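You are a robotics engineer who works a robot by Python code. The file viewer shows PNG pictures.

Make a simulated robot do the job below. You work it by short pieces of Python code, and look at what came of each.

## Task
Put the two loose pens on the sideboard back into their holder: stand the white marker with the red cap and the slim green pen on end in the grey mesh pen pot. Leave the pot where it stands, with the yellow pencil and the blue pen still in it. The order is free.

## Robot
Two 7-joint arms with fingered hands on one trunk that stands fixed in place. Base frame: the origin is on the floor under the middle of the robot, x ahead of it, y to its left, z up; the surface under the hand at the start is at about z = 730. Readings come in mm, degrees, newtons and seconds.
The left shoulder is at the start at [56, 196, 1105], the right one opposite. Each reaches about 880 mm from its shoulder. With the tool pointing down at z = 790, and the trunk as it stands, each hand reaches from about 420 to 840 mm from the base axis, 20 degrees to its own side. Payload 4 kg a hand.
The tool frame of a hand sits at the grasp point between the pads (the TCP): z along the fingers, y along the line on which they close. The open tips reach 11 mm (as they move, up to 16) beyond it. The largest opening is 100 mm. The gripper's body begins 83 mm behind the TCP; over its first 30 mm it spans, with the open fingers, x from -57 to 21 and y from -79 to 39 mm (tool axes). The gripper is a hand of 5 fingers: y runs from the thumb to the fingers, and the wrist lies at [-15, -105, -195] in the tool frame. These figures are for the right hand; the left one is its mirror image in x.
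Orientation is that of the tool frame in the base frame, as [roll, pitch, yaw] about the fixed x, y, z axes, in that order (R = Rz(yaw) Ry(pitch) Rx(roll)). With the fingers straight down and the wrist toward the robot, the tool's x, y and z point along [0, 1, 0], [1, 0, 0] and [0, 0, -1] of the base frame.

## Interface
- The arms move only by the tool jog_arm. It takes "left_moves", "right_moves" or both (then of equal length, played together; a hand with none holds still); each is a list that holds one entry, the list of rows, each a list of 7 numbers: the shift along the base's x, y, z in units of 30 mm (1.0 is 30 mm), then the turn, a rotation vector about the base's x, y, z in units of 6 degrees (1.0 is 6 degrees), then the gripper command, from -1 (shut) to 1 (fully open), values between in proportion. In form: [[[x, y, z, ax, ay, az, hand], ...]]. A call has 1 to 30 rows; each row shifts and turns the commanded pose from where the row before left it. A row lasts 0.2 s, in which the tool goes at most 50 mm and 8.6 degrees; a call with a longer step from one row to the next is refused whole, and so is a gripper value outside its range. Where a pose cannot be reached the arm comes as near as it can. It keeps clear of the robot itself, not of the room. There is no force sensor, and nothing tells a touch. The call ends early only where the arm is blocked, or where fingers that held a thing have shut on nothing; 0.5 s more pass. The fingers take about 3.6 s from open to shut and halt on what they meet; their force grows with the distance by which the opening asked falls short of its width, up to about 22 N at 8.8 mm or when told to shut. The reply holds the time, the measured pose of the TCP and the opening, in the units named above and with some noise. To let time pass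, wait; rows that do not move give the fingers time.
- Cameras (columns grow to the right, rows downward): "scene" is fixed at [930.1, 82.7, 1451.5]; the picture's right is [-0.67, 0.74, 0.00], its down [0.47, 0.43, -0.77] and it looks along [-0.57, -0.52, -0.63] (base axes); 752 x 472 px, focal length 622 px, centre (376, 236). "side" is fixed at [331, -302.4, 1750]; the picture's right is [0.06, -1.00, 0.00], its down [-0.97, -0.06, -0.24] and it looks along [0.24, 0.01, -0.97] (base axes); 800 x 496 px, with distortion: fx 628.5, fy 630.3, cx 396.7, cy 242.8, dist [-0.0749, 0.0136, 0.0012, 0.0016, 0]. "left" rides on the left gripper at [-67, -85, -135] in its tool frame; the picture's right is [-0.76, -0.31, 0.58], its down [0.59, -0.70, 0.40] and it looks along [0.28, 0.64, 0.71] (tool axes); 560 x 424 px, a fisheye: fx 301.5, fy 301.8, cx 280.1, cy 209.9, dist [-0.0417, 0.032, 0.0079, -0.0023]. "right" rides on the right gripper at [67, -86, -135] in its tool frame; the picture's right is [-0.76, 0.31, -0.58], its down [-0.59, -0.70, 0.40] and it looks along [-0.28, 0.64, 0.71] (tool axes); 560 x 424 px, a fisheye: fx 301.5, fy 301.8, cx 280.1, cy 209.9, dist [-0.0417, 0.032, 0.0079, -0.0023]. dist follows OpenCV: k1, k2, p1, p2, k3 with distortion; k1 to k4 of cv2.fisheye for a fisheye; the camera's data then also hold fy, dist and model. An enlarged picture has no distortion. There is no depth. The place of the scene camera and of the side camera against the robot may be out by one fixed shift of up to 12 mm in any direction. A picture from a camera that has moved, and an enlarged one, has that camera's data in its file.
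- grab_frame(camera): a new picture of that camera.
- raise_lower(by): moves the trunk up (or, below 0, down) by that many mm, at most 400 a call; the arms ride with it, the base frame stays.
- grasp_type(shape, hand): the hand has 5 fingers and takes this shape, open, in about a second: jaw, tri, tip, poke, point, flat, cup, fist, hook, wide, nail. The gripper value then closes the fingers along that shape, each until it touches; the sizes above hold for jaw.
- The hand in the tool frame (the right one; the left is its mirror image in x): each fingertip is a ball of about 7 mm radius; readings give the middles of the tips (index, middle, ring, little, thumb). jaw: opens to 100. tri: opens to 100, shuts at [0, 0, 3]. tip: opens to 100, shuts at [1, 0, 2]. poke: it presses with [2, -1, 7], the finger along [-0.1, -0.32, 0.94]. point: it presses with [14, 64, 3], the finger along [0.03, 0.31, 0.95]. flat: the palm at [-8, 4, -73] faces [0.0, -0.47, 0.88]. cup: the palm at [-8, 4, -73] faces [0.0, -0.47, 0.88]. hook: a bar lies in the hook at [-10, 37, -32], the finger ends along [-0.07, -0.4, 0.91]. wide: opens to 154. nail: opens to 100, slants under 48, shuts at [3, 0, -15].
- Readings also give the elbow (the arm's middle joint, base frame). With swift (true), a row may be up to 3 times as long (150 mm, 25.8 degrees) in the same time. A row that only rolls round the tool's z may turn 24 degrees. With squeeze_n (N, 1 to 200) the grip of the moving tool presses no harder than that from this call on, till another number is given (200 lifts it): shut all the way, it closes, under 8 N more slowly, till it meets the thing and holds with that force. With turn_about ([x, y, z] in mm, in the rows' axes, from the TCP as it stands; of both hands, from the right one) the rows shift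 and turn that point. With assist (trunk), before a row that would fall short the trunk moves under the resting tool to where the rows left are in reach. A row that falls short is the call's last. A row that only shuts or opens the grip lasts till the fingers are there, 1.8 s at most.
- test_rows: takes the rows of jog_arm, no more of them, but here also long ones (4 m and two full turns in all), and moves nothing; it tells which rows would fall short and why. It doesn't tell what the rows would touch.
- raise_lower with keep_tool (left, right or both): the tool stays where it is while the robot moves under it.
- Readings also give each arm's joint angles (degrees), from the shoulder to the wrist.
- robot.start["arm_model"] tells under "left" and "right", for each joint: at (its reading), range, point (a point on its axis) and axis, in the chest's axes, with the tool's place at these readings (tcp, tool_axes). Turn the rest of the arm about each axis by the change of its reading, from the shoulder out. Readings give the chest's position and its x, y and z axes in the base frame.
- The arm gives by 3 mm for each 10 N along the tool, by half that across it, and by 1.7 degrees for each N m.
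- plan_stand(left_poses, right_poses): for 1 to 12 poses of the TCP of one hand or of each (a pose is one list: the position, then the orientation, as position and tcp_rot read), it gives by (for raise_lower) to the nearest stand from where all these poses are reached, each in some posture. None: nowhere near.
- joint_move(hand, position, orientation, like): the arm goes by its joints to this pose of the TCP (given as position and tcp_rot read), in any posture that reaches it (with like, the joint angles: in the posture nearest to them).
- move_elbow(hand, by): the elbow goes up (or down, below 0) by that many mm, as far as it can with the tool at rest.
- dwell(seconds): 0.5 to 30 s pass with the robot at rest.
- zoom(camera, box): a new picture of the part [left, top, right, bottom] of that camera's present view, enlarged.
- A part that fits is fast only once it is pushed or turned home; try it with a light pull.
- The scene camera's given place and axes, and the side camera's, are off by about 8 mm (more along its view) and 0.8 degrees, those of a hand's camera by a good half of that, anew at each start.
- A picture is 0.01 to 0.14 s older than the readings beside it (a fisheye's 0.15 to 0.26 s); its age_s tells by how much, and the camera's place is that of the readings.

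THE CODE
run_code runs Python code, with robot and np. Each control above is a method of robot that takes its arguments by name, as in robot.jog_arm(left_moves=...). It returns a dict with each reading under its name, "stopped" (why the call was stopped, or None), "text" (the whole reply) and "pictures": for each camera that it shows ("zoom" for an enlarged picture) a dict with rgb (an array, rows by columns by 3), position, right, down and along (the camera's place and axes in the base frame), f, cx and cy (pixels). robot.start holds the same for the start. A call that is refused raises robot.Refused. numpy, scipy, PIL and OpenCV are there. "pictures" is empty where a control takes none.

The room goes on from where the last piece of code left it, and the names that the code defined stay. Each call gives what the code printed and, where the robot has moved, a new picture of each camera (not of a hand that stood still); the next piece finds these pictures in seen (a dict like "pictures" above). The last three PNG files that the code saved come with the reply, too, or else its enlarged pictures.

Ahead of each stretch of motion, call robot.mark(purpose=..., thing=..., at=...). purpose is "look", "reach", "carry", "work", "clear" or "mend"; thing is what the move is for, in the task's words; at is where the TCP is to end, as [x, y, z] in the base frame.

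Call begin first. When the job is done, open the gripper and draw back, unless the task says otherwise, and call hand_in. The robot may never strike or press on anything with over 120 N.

Request:
begin()

```text
The code runs in /workdir/runs/start0.
clock: 0.0
left_position: [512.3, -88.4, 1208.4]
left_tcp_rot: [-180.0, 0.1, 90.0]
left_opening: 100.0
left_shape: jaw
left_fingertips: [[-5.8, 55.0, 0.0], [11.3, 57.3, 3.6], [28.1, 58.3, 0.1], [43.5, 52.8, -20.9], [-0.1, -58.5, 2.9]]
left_joint angles: [115.2, 3.2, -59.3, 82.8, 65.5, -115.2, 69.0]
left_elbow: [378.5, 188.3, 1228.8]
right_position: [351.7, -516.0, 1097.7]
right_tcp_rot: [-180.0, 0.2, 90.0]
right_opening: 99.9
right_shape: jaw
right_fingertips: [[6.1, 55.3, -0.1], [-10.8, 57.0, 3.9], [-27.8, 56.8, -0.2], [-43.1, 53.5, -20.7], [-0.7, -58.3, 2.7]]
right_joint angles: [-3.1, 74.3, 62.5, 110.2, 84.6, -107.2, 6.3]
right_elbow: [59.9, -533.5, 1039.0]
trunk travel left (down, up): [-304.0, 443.0]
chest position: [35.8, -0.2, 1105.8]
chest axes: [[0.9928, -0.0003, -0.1194], [0.0003, 1.0, 0.0002], [0.1194, -0.0002, 0.9928]]
at 0 s; pictures: scene, right, left, side
```

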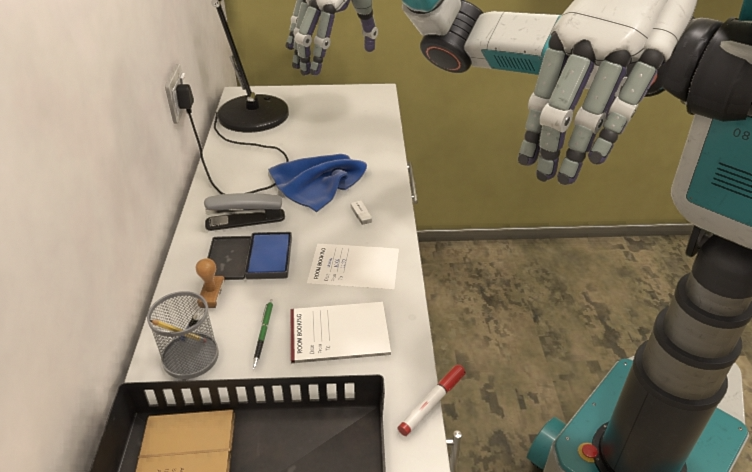

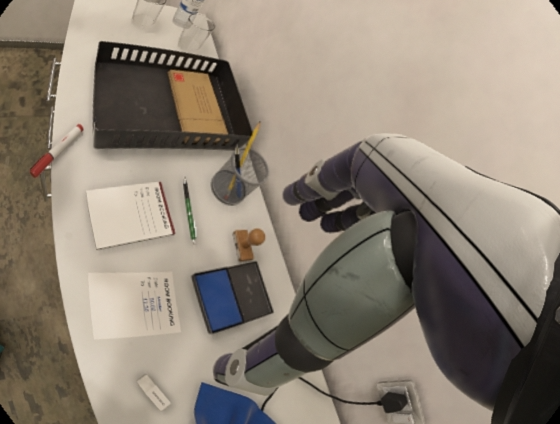

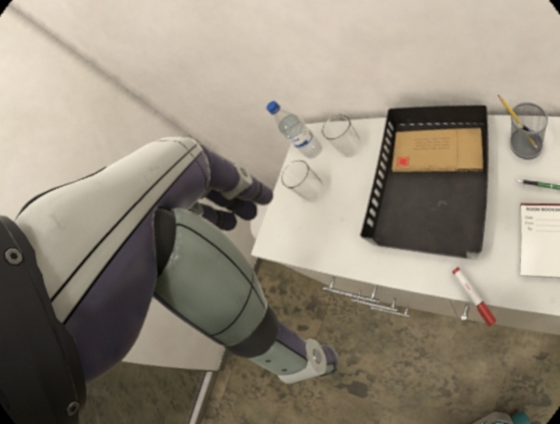

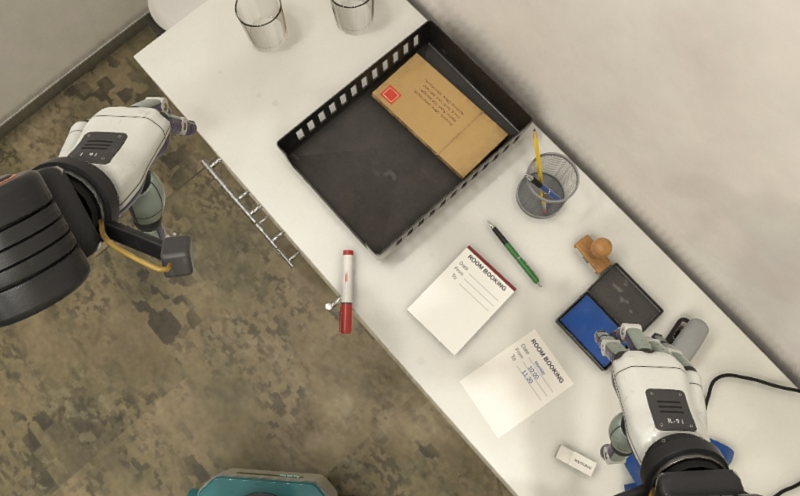

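```python
import numpy as np, cv2, json
from PIL import Image
S=robot.start
print(S.keys())
print(json.dumps(S['arm_model'],default=lambda o:o.tolist() if hasattr(o,'tolist') else str(o)))
for k,p in S['pictures'].items():
    print(k,{a:b for a,b in p.items() if a!='rgb'})
z1=robot.zoom(camera='side',box=[460,110,620,300])
z2=robot.zoom(camera='side',box=[290,230,410,350])
z3=robot.zoom(camera='scene',box=[130,260,310,400])
for z in (z1,z2,z3):
    print({a:b for a,b in z['pictures']['zoom'].items() if a!='rgb'}, z['pictures']['zoom']['rgb'].shape)
```

```text
dict_keys(['stopped', 'text', 'clock', 'left_position', 'left_tcp_rot', 'left_opening', 'left_shape', 'left_fingertips', 'left_joint angles', 'left_elbow', 'right_position', 'right_tcp_rot', 'right_opening', 'right_shape', 'right_fingertips', 'right_joint angles', 'right_elbow', 'trunk travel left (down, up)', 'chest position', 'chest axes', 'pictures', 'arm_model'])
{"left": {"at": [115.19, 3.18, -59.3, 82.84, 65.54, -115.17, 69.0], "range": [[-66.0, 170.0], [-23.0, 147.0], [-147.0, 147.0], [2.0, 144.0], [-164.0, 164.0], [-115.0, 115.0], [-172.0, 172.0]], "point": [[19.5, 125.4, 0.2], [19.5, 196.4, 0.2], [112.6, 202.1, 44.0], [324.3, 189.3, 160.9], [346.1, 108.6, 225.8], [333.1, -73.4, 340.3], [371.2, -73.4, 300.6]], "axis": [[0.0, -1.0, 0.0002], [-0.426, 0.0002, 0.9047], [-0.9033, -0.0555, -0.4253], [0.3919, -0.5098, -0.7658], [0.0604, 0.8449, -0.5316], [-0.6734, -0.3586, -0.6465], [-0.6926, 0.0, 0.7213]], "slides": [false, false, false, false, false, false, false], "tcp": [460.7, -88.4, 159.2], "tool_axes": [[-0.0001, 1.0, -0.0002], [0.9929, 0.0002, 0.119], [0.119, -0.0001, -0.9929]]}, "right": {"at": [-3.06, 74.34, 62.52, 110.18, 84.65, -107.18, 6.31], "range": [[-66.0, 170.0], [-23.0, 147.0], [-147.0, 147.0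], [2.0, 144.0], [-164.0, 164.0], [-115.0, 115.0], [-172.0, 172.0]], "point": [[19.5, -125.0, 0.3], [19.5, -196.0, 0.3], [18.1, -295.1, -27.4], [30.0, -533.7, -66.9], [83.6, -552.8, 22.3], [187.0, -529.6, 209.9], [225.1, -529.7, 170.2]], "axis": [[0.0, -1.0, 0.0002], [-0.9986, 0.0, 0.053], [-0.0143, -0.9629, -0.2693], [-0.8623, -0.1244, 0.4908], [0.48, 0.1077, 0.8706], [0.08, -0.9937, 0.0787], [0.6929, -0.0013, -0.721]], "slides": [false, false, false, false, false, false, false], "tcp": [314.7, -515.0, 28.9], "tool_axes": [[-0.0007, 1.0, -0.0026], [0.9928, 0.001, 0.1194], [0.1194, -0.0024, -0.9928]]}}
scene {'position': array([ 930.1,   82.7, 1451.5]), 'right': array([-0.6711,  0.7414,  0.    ]), 'down': array([ 0.4702,  0.4256, -0.7732]), 'along': array([-0.5732, -0.5188, -0.6342]), 'f': 621.9, 'cx': 376.0, 'cy': 236.0, 'age_s': 0.04}
right {'position': array([ 266.5, -449.5, 1230.4]), 'right': array([ 0.3076, -0.7562,  0.5774]), 'down': array([-0.7016, -0.5903, -0.3992]), 'along': array([ 0.6428, -0.2823, -0.7122]), 'f': 301.5, 'cx': 280.1, 'cy': 209.9, 'fy': 301.8, 'dist': array([-0.0417,  0.032 ,  0.0079, -0.0023]), 'model': 'fisheye', 'age_s': 0.196}
left {'position': array([ 427.7, -154.9, 1344.4]), 'right': array([-0.3076, -0.7566, -0.5771]), 'down': array([-0.7026,  0.5896, -0.3985]), 'along': array([ 0.6417,  0.283 , -0.7129]), 'f': 301.5, 'cx': 280.1, 'cy': 209.9, 'fy': 301.8, 'dist': array([-0.0417,  0.032 ,  0.0079, -0.0023]), 'model': 'fisheye', 'age_s': 0.208}
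side {'position': array([ 331. , -302.4, 1750. ]), 'right': array([ 0.063, -0.998,  0.   ]), 'down': array([-0.9698, -0.0612, -0.236 ]), 'along': array([ 0.2356,  0.0149, -0.9717]), 'f': 628.5, 'cx': 396.7, 'cy': 242.8, 'fy': 630.3, 'dist': array([-0.0749,  0.0136,  0.0012,  0.0016,  0.    ]), 'model': 'radial', 'age_s': 0.03}
{'position': array([ 331. , -302.4, 1750. ]), 'right': array([ 0.063, -0.998,  0.   ]), 'down': array([-0.9698, -0.0612, -0.236 ]), 'along': array([ 0.2356,  0.0149, -0.9717]), 'f': 1637.4, 'cx': 23.3, 'cy': 349.5, 'age_s': 0.03} (499, 800, 3)
{'position': array([ 331. , -302.4, 1750. ]), 'right': array([ 0.063, -0.998,  0.   ]), 'down': array([-0.9698, -0.0612, -0.236 ]), 'along': array([ 0.2356,  0.0149, -0.9717]), 'f': 2610.7, 'cx': 595.1, 'cy': 53.3, 'age_s': 0.03} (499, 800, 3)
{'position': array([ 930.1,   82.7, 1451.5]), 'right': array([-0.6711,  0.7414,  0.    ]), 'down': array([ 0.4702,  0.4256, -0.7732]), 'along': array([-0.5732, -0.5188, -0.6342]), 'f': 2096.8, 'cx': 901.9, 'cy': -80.9, 'age_s': 0.04} (472, 752, 3)
at 0 s; pictures: 002_zoom.png, 003_zoom.png, 004_zoom.png
```

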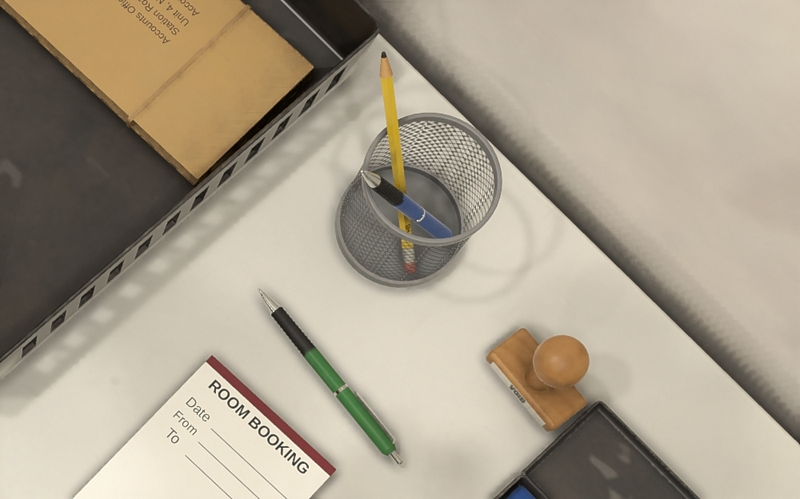

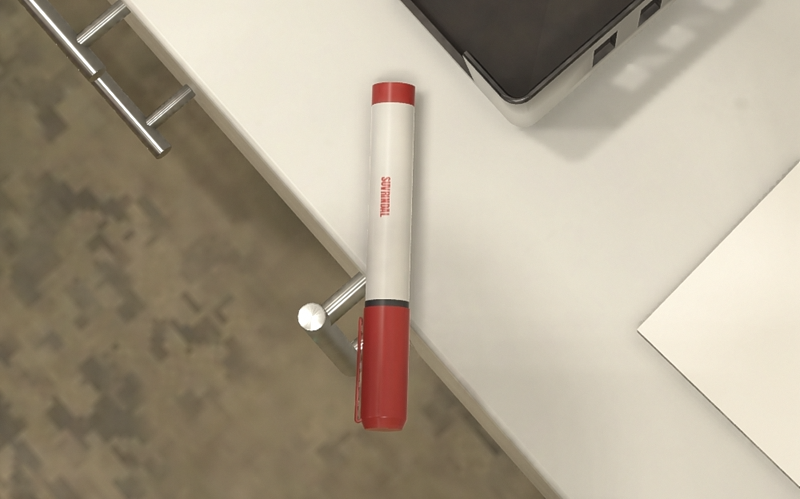

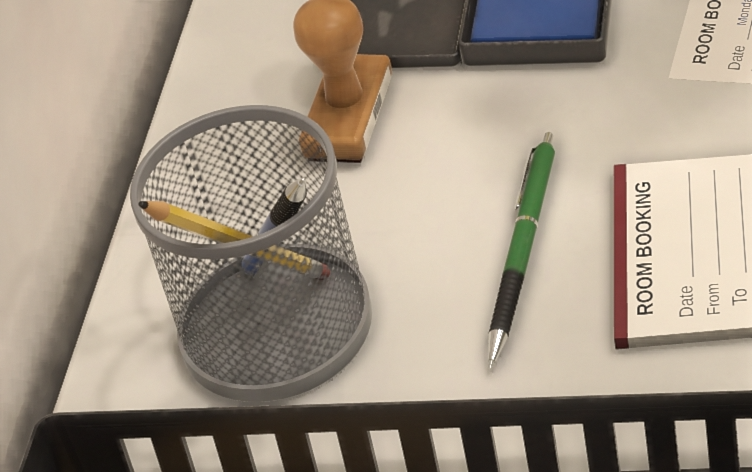

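```python
Z={'side_pot':z1['pictures']['zoom'],'side_mk':z2['pictures']['zoom'],'scene_pot':z3['pictures']['zoom']}
Z['scene_mk']=robot.zoom(camera='scene',box=[370,350,500,450])['pictures']['zoom']
Z['right_pot']=robot.zoom(camera='right',box=[160,110,290,260])['pictures']['zoom']
Z['left_pot']=robot.zoom(camera='left',box=[470,80,560,210])['pictures']['zoom']
def ray(p,u,v):
    m=p.get('model')
    K=np.array([[p['f'],0,p['cx']],[0,p.get('fy',p['f']),p['cy']],[0,0,1.]])
    pt=np.array([[[u,v]]],float)
    if m=='fisheye': x,y=cv2.fisheye.undistortPoints(pt,K,np.array(p['dist'],float))[0,0]
    elif m=='radial': x,y=cv2.undistortPoints(pt,K,np.array(p['dist'],float))[0,0]
    else: x,y=(u-K[0,2])/K[0,0],(v-K[1,2])/K[1,1]
    d=x*np.array(p['right'])+y*np.array(p['down'])+np.array(p['along'])
    return np.array(p['position'],float),d/np.linalg.norm(d)
def proj(p,P):
    P=np.atleast_2d(np.array(P,float))-p['position']
    R=np.array([p['right'],p['down'],p['along']])
    c=P@np.linalg.inv(R)
    K=np.array([[p['f'],0,p['cx']],[0,p.get('fy',p['f']),p['cy']],[0,0,1.]])
    m=p.get('model')
    if m=='fisheye': uv,_=cv2.fisheye.projectPoints(c[None],np.zeros(3),np.zeros(3),K,np.array(p['dist'],float))
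    elif m=='radial': uv,_=cv2.projectPoints(c,np.zeros(3),np.zeros(3),K,np.array(p['dist'],float))
    else: uv,_=cv2.projectPoints(c,np.zeros(3),np.zeros(3),K,None)
    return uv.reshape(-1,2)
def atz(p,u,v,z):
    o,d=ray(p,u,v); return o+d*(z-o[2])/d[2]
def tri(*obs):
    A=np.zeros((3,3));b=np.zeros(3);rs=[]
    for p,u,v in obs:
        o,d=ray(p,u,v);M=np.eye(3)-np.outer(d,d);A+=M;b+=M@o;rs.append((o,M))
    X=np.linalg.solve(A,b)
    return X.round(1),[round(float(np.linalg.norm(M@(X-o))),1) for o,M in rs]
np.set_printoptions(suppress=True,precision=2,linewidth=150)
print('pen tip',tri((Z['side_pot'],259,289),(Z['scene_pot'],490,372)))
print('pen click',tri((Z['side_pot'],401,463),(Z['scene_pot'],549,133)))
print('pencil tip',tri((Z['side_pot'],384,52),(Z['scene_pot'],140,205)))
print('blue tip',tri((Z['side_pot'],360,171),(Z['scene_pot'],305,179)))
print('pad corner',tri((Z['side_pot'],212,355),(Z['scene_pot'],615,340)))
print('pad corner',tri((Z['side_pot'],336,470),(Z['scene_pot'],614,165)))
```

```text
pen tip (array([ 626. , -434.2,  731.4]), [2.5, 2.5])
pen click (array([ 516.7, -525.2,  733.6]), [3.8, 3.8])
pencil tip (array([ 727. , -481.9,  882.1]), [2.2, 2.2])
blue tip (array([ 665.4, -475. ,  852.7]), [2.2, 2.2])
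pad corner (array([ 579.7, -405.3,  734.4]), [2.4, 2.4])
pad corner (array([ 510. , -485. ,  734.2]), [3.1, 3.1])
at 0 s; pictures: 005_zoom.png, 006_zoom.png, 007_zoom.png
```

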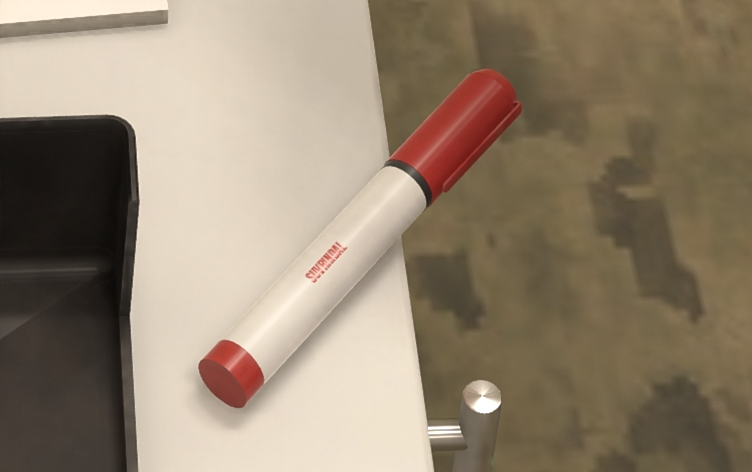

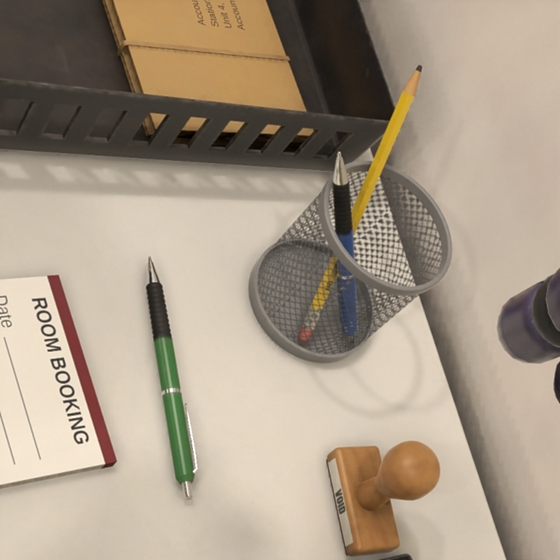

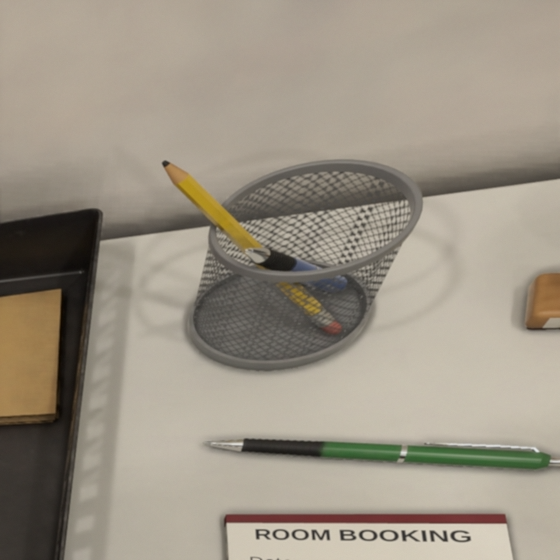

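```python
Z['right_mk']=robot.zoom(camera='right',box=[15,105,105,195])['pictures']['zoom']
Z['left_mk']=robot.zoom(camera='left',box=[430,250,520,340])['pictures']['zoom']
for k in Z: print(k,{a:b for a,b in Z[k].items() if a!='rgb'})
obs={'pen tip':[('side_pot',259,289),('scene_pot',490,372),('right_pot',150,257),('left_pot',206,444)],
'pen click':[('side_pot',401,463),('scene_pot',549,133),('right_pot',189,499)],
'pencil tip':[('side_pot',384,52),('scene_pot',140,205),('right_pot',420,66),('left_pot',163,162)],
'blue tip':[('side_pot',360,171),('scene_pot',305,179),('right_pot',339,151),('left_pot',244,251)],
'padc1':[('side_pot',212,355),('scene_pot',615,340),('right_pot',59,275),('left_pot',226,515)],
'padc2':[('side_pot',336,470),('scene_pot',614,165),('right_pot',117,461),('left_pot',506,515)],
'eraser':[('side_pot',409,272),('scene_pot',328,272),('right_pot',303,339),('left_pot',338,331)]}
for n,o in obs.items():
    print(n,tri(*[(Z[k],u,v) for k,u,v in o]))
    if len(o)==4: print('   hands',tri(*[(Z[k],u,v) for k,u,v in o[2:]]))
```

```text
side_pot {'position': array([ 331. , -302.4, 1750. ]), 'right': array([ 0.06, -1.  ,  0.  ]), 'down': array([-0.97, -0.06, -0.24]), 'along': array([ 0.24,  0.01, -0.97]), 'f': 1637.4, 'cx': 23.3, 'cy': 349.5, 'age_s': 0.03}
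side_mk {'position': array([ 331. , -302.4, 1750. ]), 'right': array([ 0.06, -1.  ,  0.  ]), 'down': array([-0.97, -0.06, -0.24]), 'along': array([ 0.24,  0.01, -0.97]), 'f': 2610.7, 'cx': 595.1, 'cy': 53.3, 'age_s': 0.03}
scene_pot {'position': array([ 930.1,   82.7, 1451.5]), 'right': array([-0.67,  0.74,  0.  ]), 'down': array([ 0.47,  0.43, -0.77]), 'along': array([-0.57, -0.52, -0.63]), 'f': 2096.8, 'cx': 901.9, 'cy': -80.9, 'age_s': 0.04}
scene_mk {'position': array([ 930.1,   82.7, 1451.5]), 'right': array([-0.67,  0.74,  0.  ]), 'down': array([ 0.47,  0.43, -0.77]), 'along': array([-0.57, -0.52, -0.63]), 'f': 2935.6, 'cx': 97.5, 'cy': -538.1, 'age_s': 0.04}
right_pot {'position': array([ 266.5, -449.5, 1230.4]), 'right': array([ 0.31, -0.76,  0.58]), 'down': array([-0.7 , -0.59, -0.4 ]), 'along': array([ 0.64, -0.28, -0.71]), 'f': 1024.9, 'cx': 489.0, 'cy': 377.1, 'age_s': 0.196}
left_pot {'position': array([ 427.7, -154.9, 1344.4]), 'right': array([-0.31, -0.76, -0.58]), 'down': array([-0.7 ,  0.59, -0.4 ]), 'along': array([ 0.64,  0.28, -0.71]), 'f': 741.7, 'cx': -549.0, 'cy': 536.6, 'age_s': 0.208}
right_mk {'position': array([ 266.5, -449.5, 1230.4]), 'right': array([ 0.31, -0.76,  0.58]), 'down': array([-0.7 , -0.59, -0.4 ]), 'along': array([ 0.64, -0.28, -0.71]), 'f': 873.5, 'cx': 1141.3, 'cy': 530.2, 'age_s': 0.196}
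left_mk {'position': array([ 427.7, -154.9, 1344.4]), 'right': array([-0.31, -0.76, -0.58]), 'down': array([-0.7 ,  0.59, -0.4 ]), 'along': array([ 0.64,  0.28, -0.71]), 'f': 955.4, 'cx': -527.8, 'cy': -85.4, 'age_s': 0.208}
pen tip (array([ 627.6, -430.3,  735.1]), [5.5, 1.7, 2.3, 3.7])
   hands (array([ 630.6, -428.6,  731.9]), [1.2, 1.2])
pen click (array([ 517. , -522.5,  735.6]), [5.4, 2.5, 3.1])
pencil tip (array([ 728.4, -478.9,  883. ]), [4.3, 2.2, 1.0, 4.3])
   hands (array([ 734.3, -478.9,  877.9]), [0.4, 0.4])
blue tip (array([ 667.3, -472. ,  854. ]), [4.4, 2.3, 0.9, 4.8])
   hands (array([ 673.4, -472.2,  847.9]), [0.6, 0.6])
padc1 (array([ 581.9, -401.3,  738.1]), [5.8, 1.7, 2.5, 4.8])
   hands (array([ 585.8, -399.5,  733. ]), [1.9, 1.9])
padc2 (array([ 512.7, -480.9,  736.9]), [6.1, 2.7, 2.6, 5.2])
   hands (array([ 516.6, -480.1,  730.5]), [2.1, 2.1])
eraser (array([ 643.4, -525.8,  738.5]), [5.3, 3.5, 1.0, 4.9])
   hands (array([ 649.3, -526.8,  730.8]), [1.0, 1.0])
at 0 s; pictures: 008_zoom.png, 009_zoom.png
```

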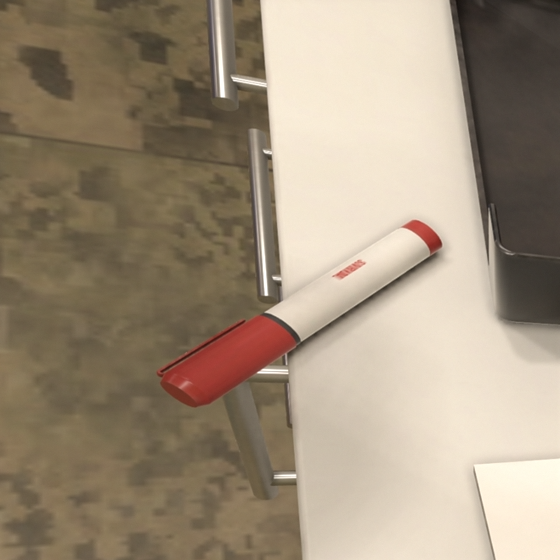

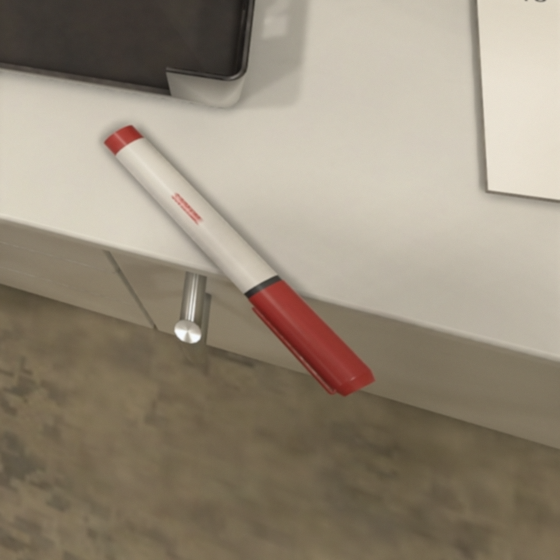

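```python
from scipy.optimize import least_squares
from scipy.spatial.transform import Rotation as Rot
obs['knob']=[('side_mk',312,317),('scene_mk',482,396),('left_mk',187,331)]
obs['padc3']=[('side_mk',637,329),('scene_mk',168,10),('right_mk',474,464),('left_mk',487,190)]
cams=['side','scene','right','left']
def adj(p,c):
    q=dict(p); R=Rot.from_rotvec(np.radians(c[3:])).as_matrix()
    q['position']=np.array(p['position'])+c[:3]
    for k in('right','down','along'): q[k]=R@np.array(p[k])
    return q
names=list(obs)
X0=np.array([tri(*[(Z[k],u,v) for k,u,v in obs[n]])[0] for n in names])
def res(x):
    C=x[:24].reshape(4,6); sh=x[24:27]; X=x[27:].reshape(-1,3); r=[]
    for i,c in enumerate(cams):
        s=(5,0.5) if i<2 else (2.7,0.27)
        r+=list((C[i,:3]-(sh if i<2 else 0))/s[0])+list(C[i,3:]/s[1])
    r+=list(sh/5)
    for n,P in zip(names,X):
        for k,u,v in obs[n]:
            p=adj(Z[k],C[cams.index(k.split('_')[0])])
            r+=list((proj(p,P)[0]-[u,v])/(1.2 if n!='eraser' else 3))
    return np.array(r)
sol=least_squares(res,np.r_[np.zeros(27),X0.ravel()])
C=sol.x[:24].reshape(4,6);print(C,sol.x[24:27],sol.cost)
cov=np.linalg.inv(sol.jac.T@sol.jac)
for i,n in enumerate(names): print(n,sol.x[27+3*i:30+3*i],np.sqrt(np.diag(cov))[27+3*i:30+3*i])
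CC={c:C[i] for i,c in enumerate(cams)}
A={k:adj(Z[k],CC[k.split('_')[0]]) for k in Z}
for c in cams: A[c]=adj(S['pictures'][c],CC[c])
print('tail',tri((A['side_mk'],394,85),(A['scene_mk'],222,383),(A['right_mk'],428,235),(A['left_mk'],119,134)))
print('cap',tri((A['side_mk'],384,428),(A['scene_mk'],493,87),(A['right_mk'],179,392),(A['left_mk'],358,387)))
for u,v in[(130,0),(560,497)]: print('edge',atz(A['side_mk'],u,v,730))
for u,v in[(369,0),(434,470)]: print('edge',atz(A['scene_mk'],u,v,730))
for u,v in[(380,35),(799,443)]: print('backedge',atz(A['side_pot'],u,v,730))
```

```text
[[ 3.51  3.06 -2.84  0.28  0.02 -0.65]
 [ 3.01  5.59  2.39 -0.08  0.28  0.35]
 [ 2.9  -0.38 -2.51 -0.15 -0.01  0.01]
 [-3.54 -0.46  2.55 -0.06  0.1  -0.15]] [ 2.17  2.88 -0.15] 11.163151804288761
pen tip [ 626.8  -430.19  735.6 ] [3.28 2.91 5.5 ]
pen click [ 517.65 -520.39  737.84] [2.89 3.28 5.77]
pencil tip [ 728.08 -479.63  882.4 ] [3.65 2.95 4.22]
blue tip [ 666.62 -472.17  854.14] [3.34 2.9  4.43]
padc1 [ 581.12 -400.88  739.31] [3.05 2.77 5.43]
padc2 [ 511.81 -479.69  739.77] [2.83 3.07 5.63]
eraser [ 642.21 -525.39  739.27] [3.54 3.51 5.88]
knob [ 476.68 -169.66  675.12] [2.79 2.76 5.88]
padc3 [ 469.92 -303.65  739.77] [2.62 2.54 5.34]
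tail (array([ 561. , -203.4,  741.4]), [0.6, 0.1, 0.3, 0.5])
cap (array([ 426.6, -208.8,  742.3]), [0.3, 0.9, 1.0, 0.3])
edge [593.65 -93.   730.  ]
edge [ 404.75 -277.08  730.  ]
edge [ 417.19 -264.62  730.  ]
edge [ 536.5  -147.35  730.  ]
backedge [ 809.58 -508.9   730.  ]
backedge [ 545.22 -771.96  730.  ]
at 0 s; pictures: none, as the robot has not moved
```

```python
def circle(c,r,n=200):
    t=np.linspace(0,2*np.pi,n); return np.c_[c[0]+r*np.cos(t),c[1]+r*np.sin(t),np.full(n,c[2])]
rim={'side_pot':[(432,112),(502,178),(435,245),(362,180),(482,132),(483,226),(381,133),(383,226)],
'scene_pot':[(257,105),(337,165),(215,259),(132,200),(180,126),(300,229)],
'right_pot':[(370,164),(453,245),(405,294),(320,215)],
'left_pot':[(340,159),(423,203),(290,283),(208,243)]}
def fitc(rim,x0):
    def f(x):
        r=[]
        for k,pts in rim.items():
            for u,v in pts:
                P=atz(A[k],u,v,x[2]); r.append(np.hypot(*(P[:2]-x[:2]))-x[3])
        return r
    s=least_squares(f,x0);return s.x,s.fun
print(fitc(rim,[680,-510,830,42]))
foot={'side_pot':[(335,225),(395,287),(352,268)],'scene_pot':[(255,399),(370,305),(178,345),(325,377)],'right_pot':[(249,290),(322,362),(275,340)],'left_pot':[(184,325),(260,369),(345,347)]}
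print(fitc(foot,[680,-510,732,40]))
def overlay(p,sets,fn,col=(255,0,0)):
    im=np.ascontiguousarray(p['rgb'].copy())
    cols=[(255,0,0),(0,255,0),(0,0,255),(255,0,255),(0,255,255),(255,255,0)]
    for i,P in enumerate(sets):
        for u,v in proj(p,P):
            if abs(u)<5000 and abs(v)<5000: cv2.circle(im,(int(round(u)),int(round(v))),1,cols[i%6],-1)
    if fn: Image.fromarray(im).save(fn)
    return im
# surface points
print('paper corner',tri((A['side'],534,329),(A['scene'],318,243),(A['right'],173,272)))
print('paper corner',tri((A['side'],461,386),(A['scene'],399,247),(A['right'],88,273)))
print('paper corner',tri((A['side'],498,438),(A['scene'],399,248),(A['right'],92,338)))
print('stamp top',tri((A['side_pot'],562,361),(A['scene_pot'],328,28),(A['right_pot'],409,471)))
print('tray corner',tri((A['side_mk'],515,102),(A['scene_mk'],128,122),(A['left_mk'],240,77)))
zz=robot.zoom(camera='scene',box=[500,20,700,200]);zz2=robot.zoom(camera='right',box=[200,120,520,420]); zz3=robot.zoom(camera='side',box=[560,300,760,496])
```

```text
(array([ 674.02, -519.76,  826.43,   42.06]), array([ 0.15, -0.51, -0.91, -0.62,  1.07, -1.17, -1.43,  0.29,  1.6 , -0.56,  1.42, -1.77,  1.28,  1.04, -1.47,  0.93, -0.7 ,  0.42,  0.68, -1.28,
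        1.63, -0.09]))
(array([ 674.03, -519.25,  736.58,   41.64]), array([-0.93, -0.15,  0.59, -0.38, -0.86, -0.45, -0.86,  0.51,  0.2 ,  0.54,  1.75,  0.25, -0.2 ]))
paper corner (array([ 430.2, -498.2,  812.1]), [11.1, 3.1, 9.3])
paper corner (array([ 348.7, -395.1,  812.7]), [8.6, 2.5, 7.1])
paper corner (array([ 277.6, -453.2,  736.6]), [0.9, 0.8, 1.6])
stamp top (array([ 574.6, -604. ,  792.4]), [0.8, 0.2, 0.7])
tray corner (array([ 544.6, -254.5,  796.9]), [0.7, 0.4, 1.1])
at 0 s; pictures: 010_zoom.png, 011_zoom.png, 012_zoom.png
```

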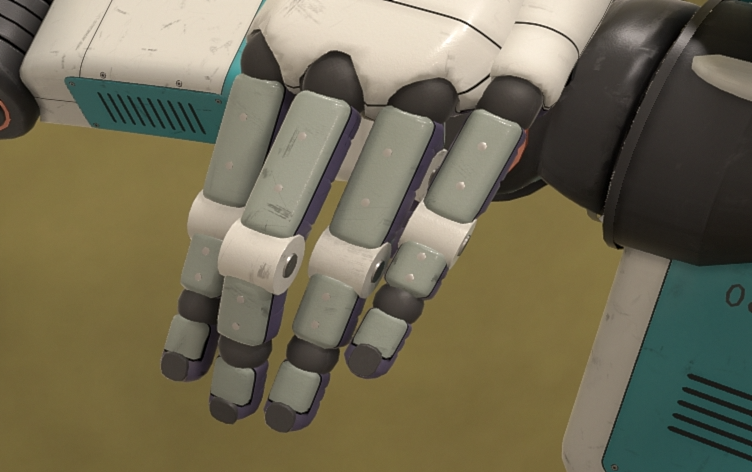

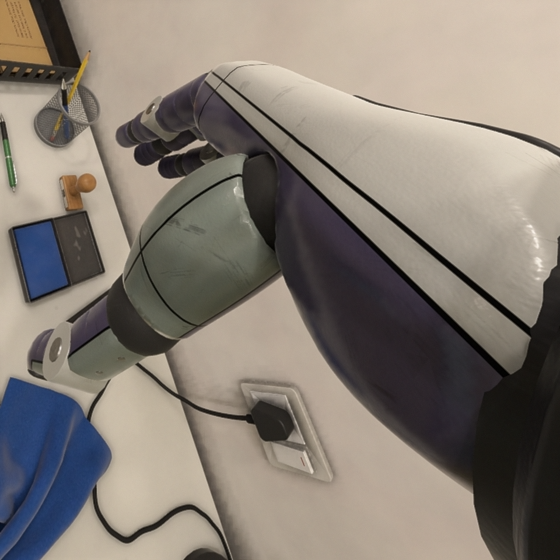

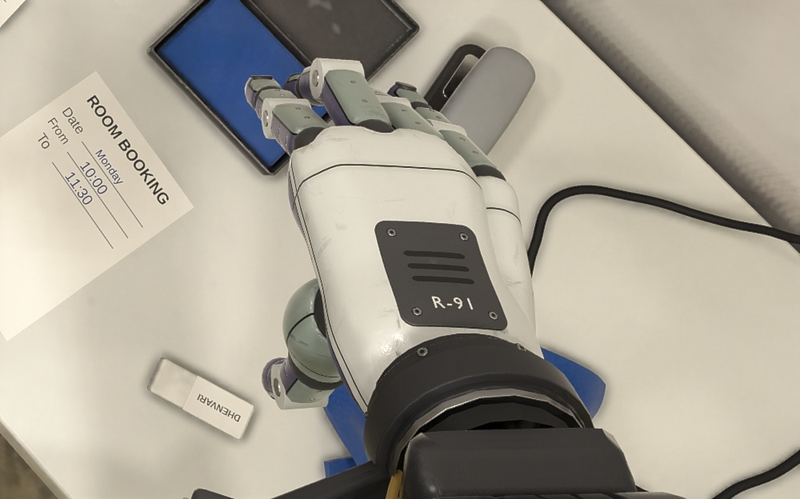

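```python
print('blue bottom',tri((A['scene_pot'],248,270),(A['right_pot'],351,338),(A['left_pot'],347,286)))
def Rpick(yaw,a):
    u=np.array([np.cos(np.radians(yaw)),np.sin(np.radians(yaw)),0]);a=np.radians(a);up=np.array([0,0,1.])
    x=np.cos(a)*u-np.sin(a)*up; z=-np.sin(a)*u-np.cos(a)*up
    return np.c_[x,np.cross(z,x),z]
def Rrel(phi,a): return Rpick(phi,a-90)
def rpy(R): return Rot.from_matrix(R).as_euler('xyz',degrees=True)
def Rof(r,h='right'): return Rot.from_euler('xyz',r[h+'_tcp_rot'],degrees=True).as_matrix()
def rows_from(poses,p0,R0):
    rows=[];p=np.array(p0,float);R=R0
    for q,Q,g in poses:
        rows.append([*((np.array(q)-p)/30),*(np.degrees(Rot.from_matrix(Q@R.T).as_rotvec())/6),g]);p=np.array(q,float);R=Q
    return [[list(map(float,r)) for r in rows]]
p0=np.array(S['right_position']);R0=Rof(S)
seq=[([440,-230,830],Rpick(182.3,40),0),([481,-206,742],Rpick(182.3,40),0),([481,-230,860],Rpick(182.3,40),0),
([660,-540,960],Rrel(50,40),0),([660,-540,855],Rrel(50,40),0),([620,-560,920],Rrel(50,40),0),([595,-457,830],Rpick(40,15),0),([595,-457,740],Rpick(40,15),0),([595,-457,860],Rpick(40,15),0),([690,-530,970],Rrel(40,15),0),([690,-530,870],Rrel(40,15),0)]
t=robot.test_rows(right_moves=rows_from(seq,p0,R0));print(t['text'])
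print(robot.plan_stand(right_poses=[[*map(float,q),*map(float,rpy(Q))] for q,Q,g in seq])['text'])
```

```text
blue bottom (array([ 665. , -551.4,  739.6]), [0.8, 0.9, 1.4])
every row is in reach
right fingertips at the last pose, as now bent (base frame): [[727.0, -570.0, 876.0], [728.0, -572.0, 858.0], [721.0, -578.0, 843.0], [700.0, -590.0, 834.0], [655.0, -483.0, 869.0]]
by: -200.0
at 0 s; pictures: scene, side
```

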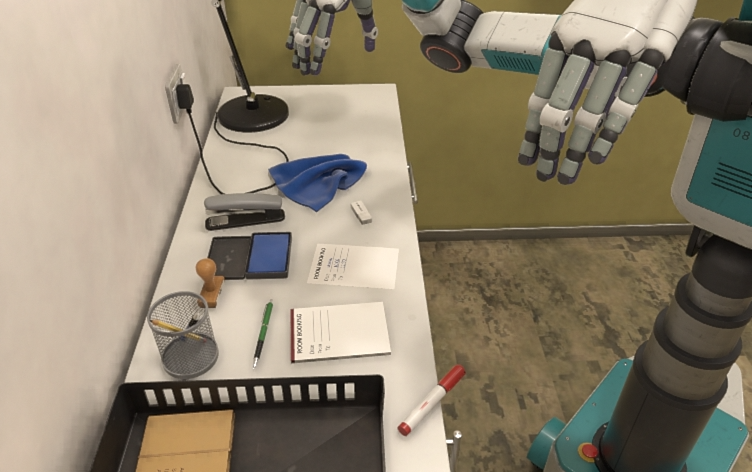

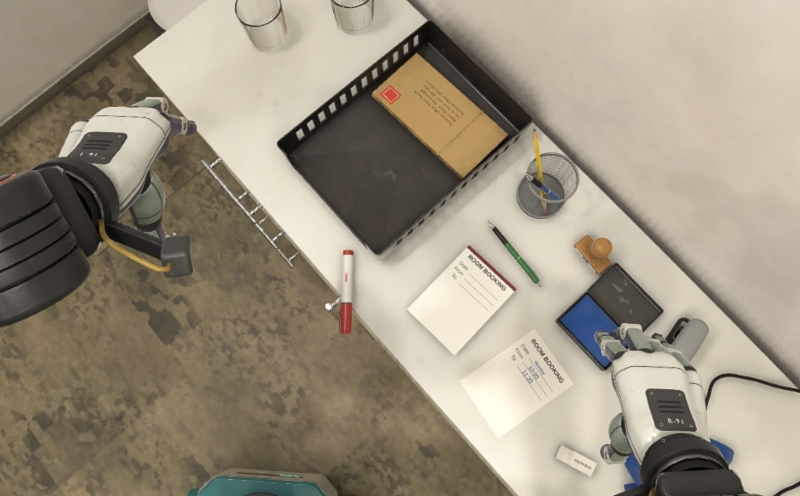

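```python
AM=S['arm_model']['right']
def fk(q,r=S):
    T=np.eye(4);pts=[]
    for i in range(7):
        p=np.array(AM['point'][i]);ax=np.array(AM['axis'][i]);pts.append(T[:3,:3]@p+T[:3,3])
        R=Rot.from_rotvec(ax/np.linalg.norm(ax)*np.radians(q[i]-AM['at'][i])).as_matrix()
        M=np.eye(4);M[:3,:3]=R;M[:3,3]=p-R@p;T=T@M
    Cx=np.array(r['chest axes']).T;cp=np.array(r['chest position'])
    return cp+Cx@(T[:3,:3]@np.array(AM['tcp'])+T[:3,3]),Cx@T[:3,:3]@np.array(AM['tool_axes']).T,np.array([cp+Cx@p for p in pts])
print(fk(AM['at']))
lo,hi=np.array(AM['range']).T
def ik(p,R,q0):
    def f(q):
        P,Q,_=fk(q);return np.r_[P-p,200*Rot.from_matrix(Q@R.T).as_rotvec(),0.01*(q-q0),1.0*((q-(lo+hi)/2)/(hi-lo)*2)**3]
    s=least_squares(f,np.clip(q0,lo+.1,hi-.1),bounds=(lo,hi));return s.x,np.linalg.norm(s.fun[:6])
q=np.array(AM['at'])
for p,R,g in seq:
    q,e=ik(np.array(p,float),R,q);pts=fk(q)[2]
    print(p,q.round(0),round(e,1),'elbow',pts[3].round(0),'wrist',pts[5].round(0),robot.plan_stand(right_poses=[[*map(float,p),*map(float,rpy(R))]])['text'].split('\n')[0])
pot=np.array([674,-519.6])
pencil=np.array([[642.2,-525.4,739.3],[728.1,-479.6,882.4]]);blue=np.array([[665,-551.4,739.6],[666.6,-472.2,854.1]])
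def segd(p,a,b):
    t=np.clip((p-a)@(b-a)/((b-a)@(b-a)),0,1);return np.linalg.norm(p-a-t*(b-a))
best=sorted([(min(37-np.hypot(x,y),segd(pot+[x,y],pencil[0,:2],pencil[1,:2])-4,segd(pot+[x,y],blue[0,:2],blue[1,:2])-5.5),x,y) for x in range(-35,36) for y in range(-35,36)])[::-1]
print(best[:5])
```

```text
(array([ 351.53, -515.3 , 1096.81]), array([[-0.,  1., -0.],
       [ 1.,  0., -0.],
       [-0.,  0., -1.]]), array([[  55.16, -125.21, 1103.74],
       [  55.14, -196.21, 1103.73],
       [  50.41, -295.3 , 1076.38],
       [  57.44, -533.9 , 1035.69],
       [ 121.29, -553.03, 1117.85],
       [ 246.36, -529.9 , 1291.75],
       [ 279.44, -530.  , 1247.79]]))
[440, -230, 830] [ -1.  49.   7. 131.  76. -65. -78.] 0.0 elbow [  56. -457.  879.] wrist [ 331. -340.  989.] by: 0.0
[481, -206, 742] [  5.  43.  -8. 118.  69. -57. -86.] 0.0 elbow [  78. -428.  850.] wrist [ 372. -316.  901.] by: 0.0
[481, -230, 860] [ 13.  56.  -3. 125.  80. -62. -74.] 0.0 elbow [ 106. -480.  915.] wrist [ 372. -340. 1019.] by: 0.0
[660, -540, 960] [ 45.  50.   6.  68.  64. -64.  35.] 0.0 elbow [ 214. -462.  953.] wrist [ 477. -594. 1074.] by: -100.0
[660, -540, 855] [ 37.  46.   8.  63.  67. -54.  25.] 0.0 elbow [ 201. -445.  915.] wrist [ 477. -594.  969.] by: -200.0
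[620, -560, 920] [ 32.  53.  12.  72.  71. -60.  32.] 0.0 elbow [ 168. -476.  937.] wrist [ 437. -614. 1034.] by: -200.0
[595, -457, 830] [  55.   47.  -37.   84.   20. -101.   56.] 0.0 elbow [ 255. -436.  957.] wrist [ 555. -353. 1022.] by: 0.0
[595, -457, 740] [ 52.  47. -45.  78.  20. -90.  64.] 0.0 elbow [ 247. -432.  941.] wrist [ 555. -353.  932.] by: -100.0
[595, -457, 860] [ 69.  54. -57.  85.  33. -99.  64.] 0.0 elbow [ 258. -461. 1016.] wrist [ 555. -353. 1052.] by: 0.0
[690, -530, 970] [ 37.  45.  10.  71.  71. -41.  46.] 0.0 elbow [ 200. -443.  912.] wrist [ 475. -573. 1006.] by: -200.0
[690, -530, 870] [ 34.  37.  15.  62.  79. -38.  25.] 0.0 elbow [ 203. -411.  878.] wrist [ 475. -573.  906.] by: -200.0
[(np.float64(19.014190044003357), 16, -8), (np.float64(18.99399214498053), 16, -7), (np.float64(18.972243622680054), 17, -6), (np.float64(18.66550228175727), 16, -6), (np.float64(18.64244024931418), 16, -9)]
at 0 s; pictures: scene, side
```

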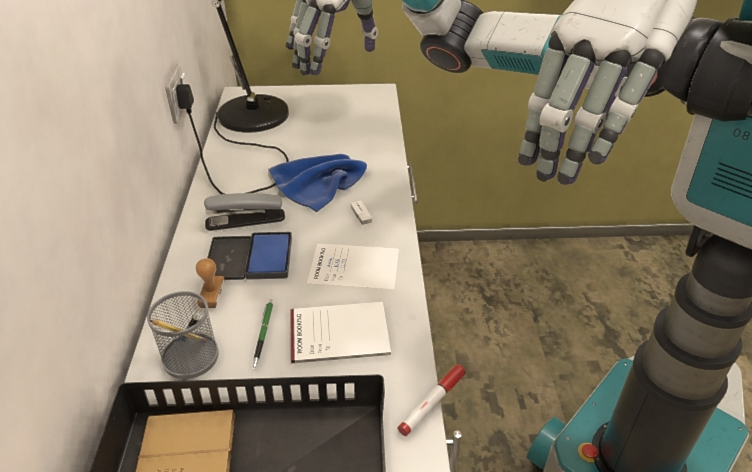

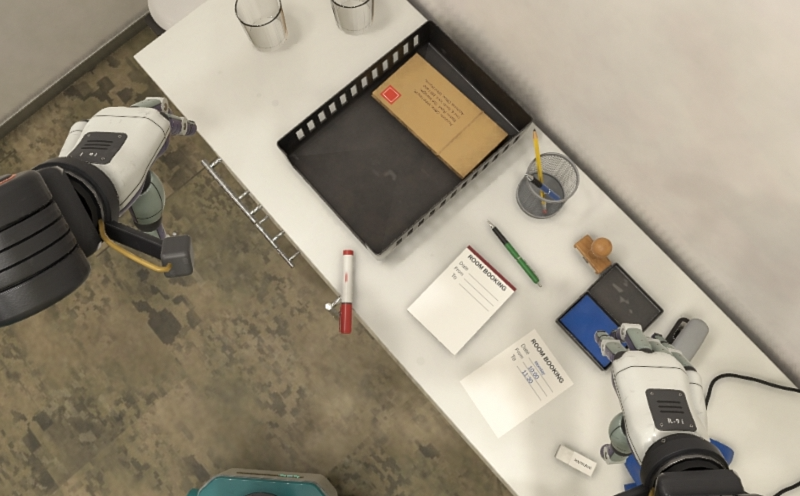

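```python
robot.mark(purpose='reach',thing='white marker with the red cap',at=[481,-206,741])
r=robot.grasp_type(shape='tip',hand='right');print(r['text'])
zz=robot.zoom(camera='scene',box=[260,0,400,90])
```

```text
clock: 0.9
left_position: [512.3, -88.5, 1208.4]
left_tcp_rot: [-180.0, 0.1, 90.0]
left_opening: 100.0
left_shape: jaw
left_fingertips: [[-5.8, 55.0, 0.0], [11.3, 57.3, 3.6], [28.1, 58.3, 0.1], [43.5, 52.8, -20.9], [-0.1, -58.5, 2.9]]
left_joint angles: [115.2, 3.2, -59.3, 82.8, 65.5, -115.2, 69.0]
left_elbow: [378.5, 188.3, 1228.8]
right_position: [351.6, -516.0, 1097.7]
right_tcp_rot: [-180.0, 0.2, 90.0]
right_opening: 99.7
right_shape: tip
right_fingertips: [[0.9, 55.5, -0.3], [-9.2, -11.1, -29.2], [-24.6, -14.9, -34.0], [-34.5, -12.7, -40.7], [-0.7, -58.3, 2.7]]
right_joint angles: [-3.1, 74.3, 62.5, 110.2, 84.6, -107.2, 6.3]
right_elbow: [59.9, -533.5, 1039.0]
trunk travel left (down, up): [-304.0, 443.0]
chest position: [35.8, -0.2, 1105.8]
chest axes: [[0.9928, -0.0003, -0.1194], [0.0003, 1.0, 0.0002], [0.1194, -0.0002, 0.9928]]
at 1 s; pictures: scene, side, 029_zoom.png
```

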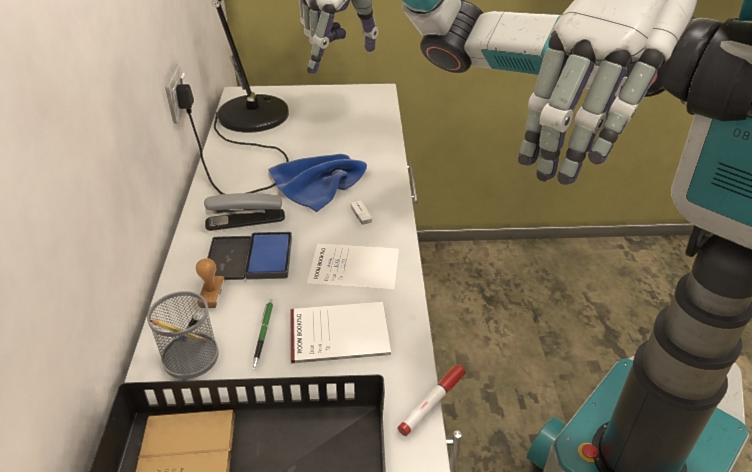

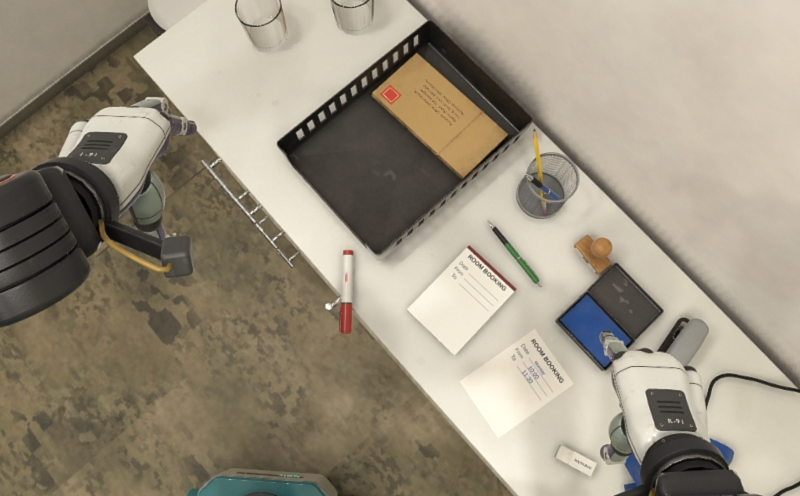

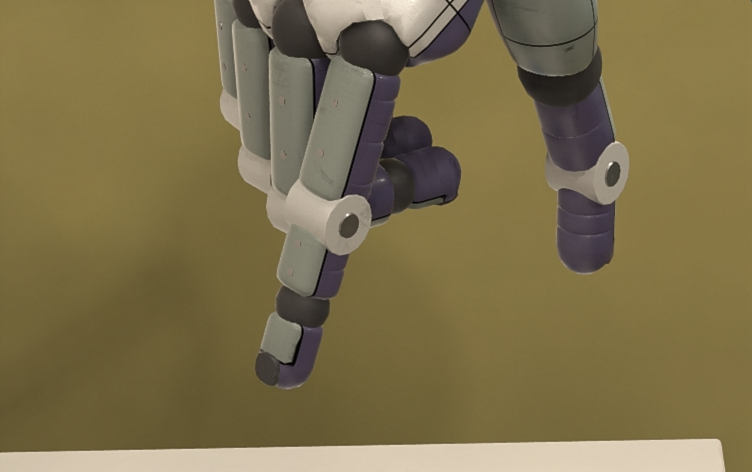

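```python
from scipy.spatial.transform import Slerp
from math import comb
cmd={'p':np.array(r['right_position'],float),'R':Rof(r),'g':1.0}
def ease(n,k=0.25):
    t=(np.arange(n)+.5)/n; v=np.minimum(1,np.minimum(t,1-t)/k); return np.cumsum(v)/v.sum()
def bez(P,s):
    P=np.array(P,float);n=len(P)-1
    tt=np.linspace(0,1,400);B=sum(comb(n,i)*((1-tt)**(n-i)*tt**i)[:,None]*P[i] for i in range(n+1))
    L=np.r_[0,np.cumsum(np.linalg.norm(np.diff(B,axis=0),axis=1))]
    if L[-1]<1e-6: return np.repeat(P[:1],len(s),0)
    return np.c_[[np.interp(s*L[-1],L,B[:,i]) for i in range(3)]].T
def path(ctrl,R1=None,g1=None,n=10,rs=(0,1),gs=(0,1),k=.25):
    R1=cmd['R'] if R1 is None else R1; g1=cmd['g'] if g1 is None else g1
    s=ease(n,k);P=bez([cmd['p']]+list(ctrl),s)
    Rs=Slerp([0,1],Rot.from_matrix([cmd['R'],R1]))(np.clip((s-rs[0])/(rs[1]-rs[0]),0,1)).as_matrix()
    G=cmd['g']+(g1-cmd['g'])*np.clip((s-gs[0])/(gs[1]-gs[0]),0,1)
    return list(zip(P,Rs,np.clip(G,-1,1)))
def stats(poses):
    rw=np.array(rows_from(poses,cmd['p'],cmd['R'])[0]);print('rows',len(rw),'max step',np.linalg.norm(rw[:,:3],axis=1).max()*30,np.linalg.norm(rw[:,3:6],axis=1).max()*6)
def show(r):
    print('stopped',r['stopped'],'clock',r['clock'])
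    for k in('position','tcp_rot','opening','fingertips','joint angles','elbow'): print(' ',k,r['right_'+k])
    print('  chest',r['chest position'],' cmd',cmd['p'],rpy(cmd['R']))
def go(poses,**kw):
    global r
    r=robot.jog_arm(right_moves=rows_from(poses,cmd['p'],cmd['R']),**kw)
    cmd.update(p=np.array(poses[-1][0],float),R=poses[-1][1],g=float(poses[-1][2]));show(r)
    if r['stopped']: print(r['text'])
    return r
def tips(r): return np.array(r['right_position'])+np.array(r['right_fingertips'])@Rof(r).T
Rm=Rpick(182.3,40)
ps=path([[440,-260,960],[478,-206.5,785]],Rm,-0.12,n=17,rs=(0,.95),gs=(0,.8));stats(ps)
t=robot.test_rows(right_moves=rows_from(ps,cmd['p'],cmd['R']));print(t['text'])
if t['text'].startswith('every row'):
    go(ps);print(tips(r))
```

```text
rows 17 max step 36.711036919571484 8.139599549620627
every row is in reach
right fingertips at the last pose, as now bent (base frame): [[475.0, -151.0, 784.0], [467.0, -217.0, 813.0], [475.0, -221.0, 827.0], [479.0, -219.0, 839.0], [483.0, -263.0, 783.0]]
stopped None clock 4.7
  position [478.2, -206.2, 784.0]
  tcp_rot [-179.7, 39.9, -177.6]
  opening 44.8
  fingertips [[0.9, 29.3, 4.1], [-9.4, -11.5, -32.6], [-24.3, -17.3, -40.5], [-33.2, -16.0, -49.4], [0.0, -29.7, 3.2]]
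  joint angles [10.9, 57.3, -16.5, 122.5, 73.2, -48.6, -75.5]
  elbow [96.9, -479.7, 911.9]
  chest [35.8, -0.2, 1106.1]  cmd [ 478.  -206.5  785. ] [-180.    40.  -177.7]
[[ 479.01 -176.86  780.16]
 [ 464.95 -218.09  815.09]
 [ 471.53 -223.58  830.73]
 [ 472.59 -222.19  843.26]
 [ 481.4  -235.81  781.66]]
at 5 s; pictures: scene, right, side
```

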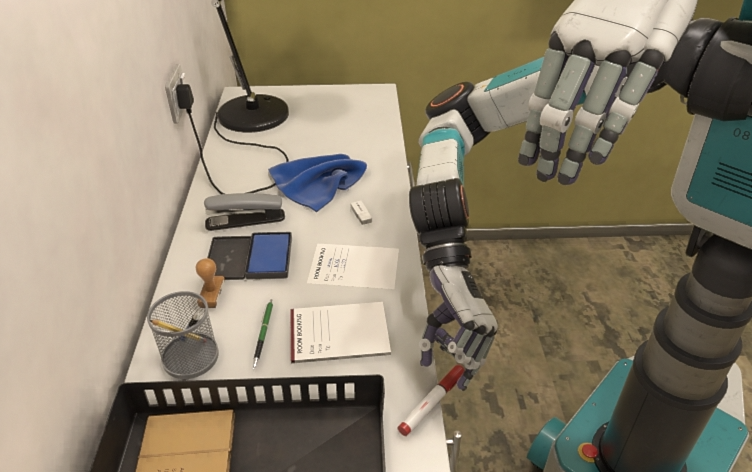

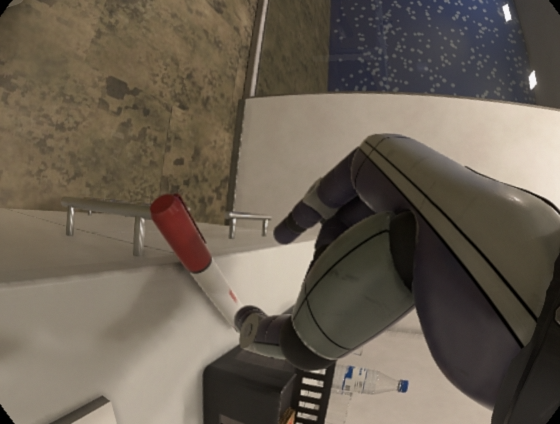

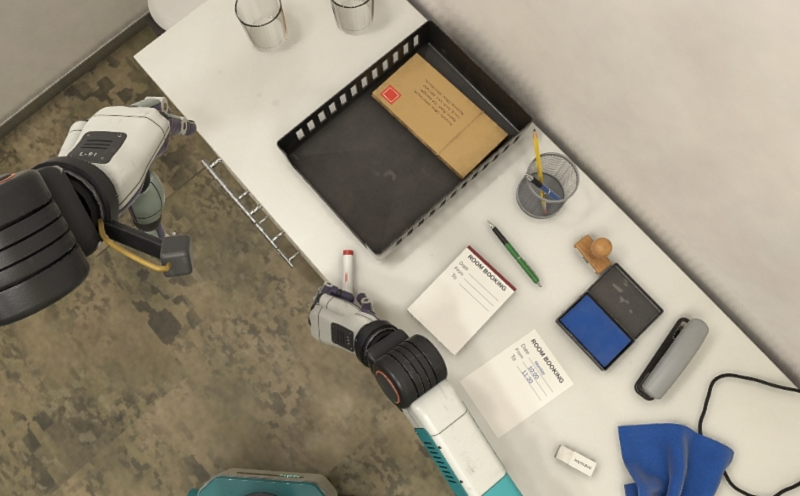

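```python
def zoom(cam,box):
    return robot.zoom(camera=cam,box=[int(b) for b in box])['pictures']['zoom']
def zoom_at(cam,P,half,pic=None):
    pic=pic or robot.grab_frame(camera=cam)['pictures'][cam]
    u,v=proj(adj(pic,CC[cam]) if cam!='right' else pic,P)[0];H,W=pic['rgb'].shape[:2]
    u=np.clip(u,half,W-half);v=np.clip(v,half,H-half)
    return zoom(cam,[u-half,v-half,u+half,v+half])
def balls(p,items,fn):
    im=np.ascontiguousarray(p['rgb'].copy())
    for P,rad,col in items:
        u,v=proj(p,P)[0];d=(np.array(P)-p['position'])@p['along']
        cv2.circle(im,(int(u*16),int(v*16)),int(16*p['f']*rad/d),col,1,cv2.LINE_AA,4);cv2.circle(im,(int(round(u)),int(round(v))),1,col,-1)
    Image.fromarray(im).save(fn)
r1=r;T=tips(r)
mk=np.array([[561,-203.4,741.4],[426.6,-208.8,742.3]]);ring=mk[0]+(mk[1]-mk[0])*85/134.5
Z['scene_1']=zoom_at('scene',[485,-206,765],45);Z['left_1']=zoom_at('left',[485,-206,765],42);Z['right_1']=zoom('right',[130,170,330,370])
it=[(T[0],7,(0,255,0)),(T[4],8,(0,255,0)),(mk[0],8.2,(0,0,255)),(mk[1],8,(0,0,255)),(ring,8.5,(0,0,255))]
balls(adj(Z['scene_1'],CC['scene']),it,'a.png');balls(adj(Z['left_1'],CC['left']),it,'b.png');balls(Z['right_1'],it,'c.png')
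```

```text
at 5 s; pictures: a.png, b.png, c.png
```

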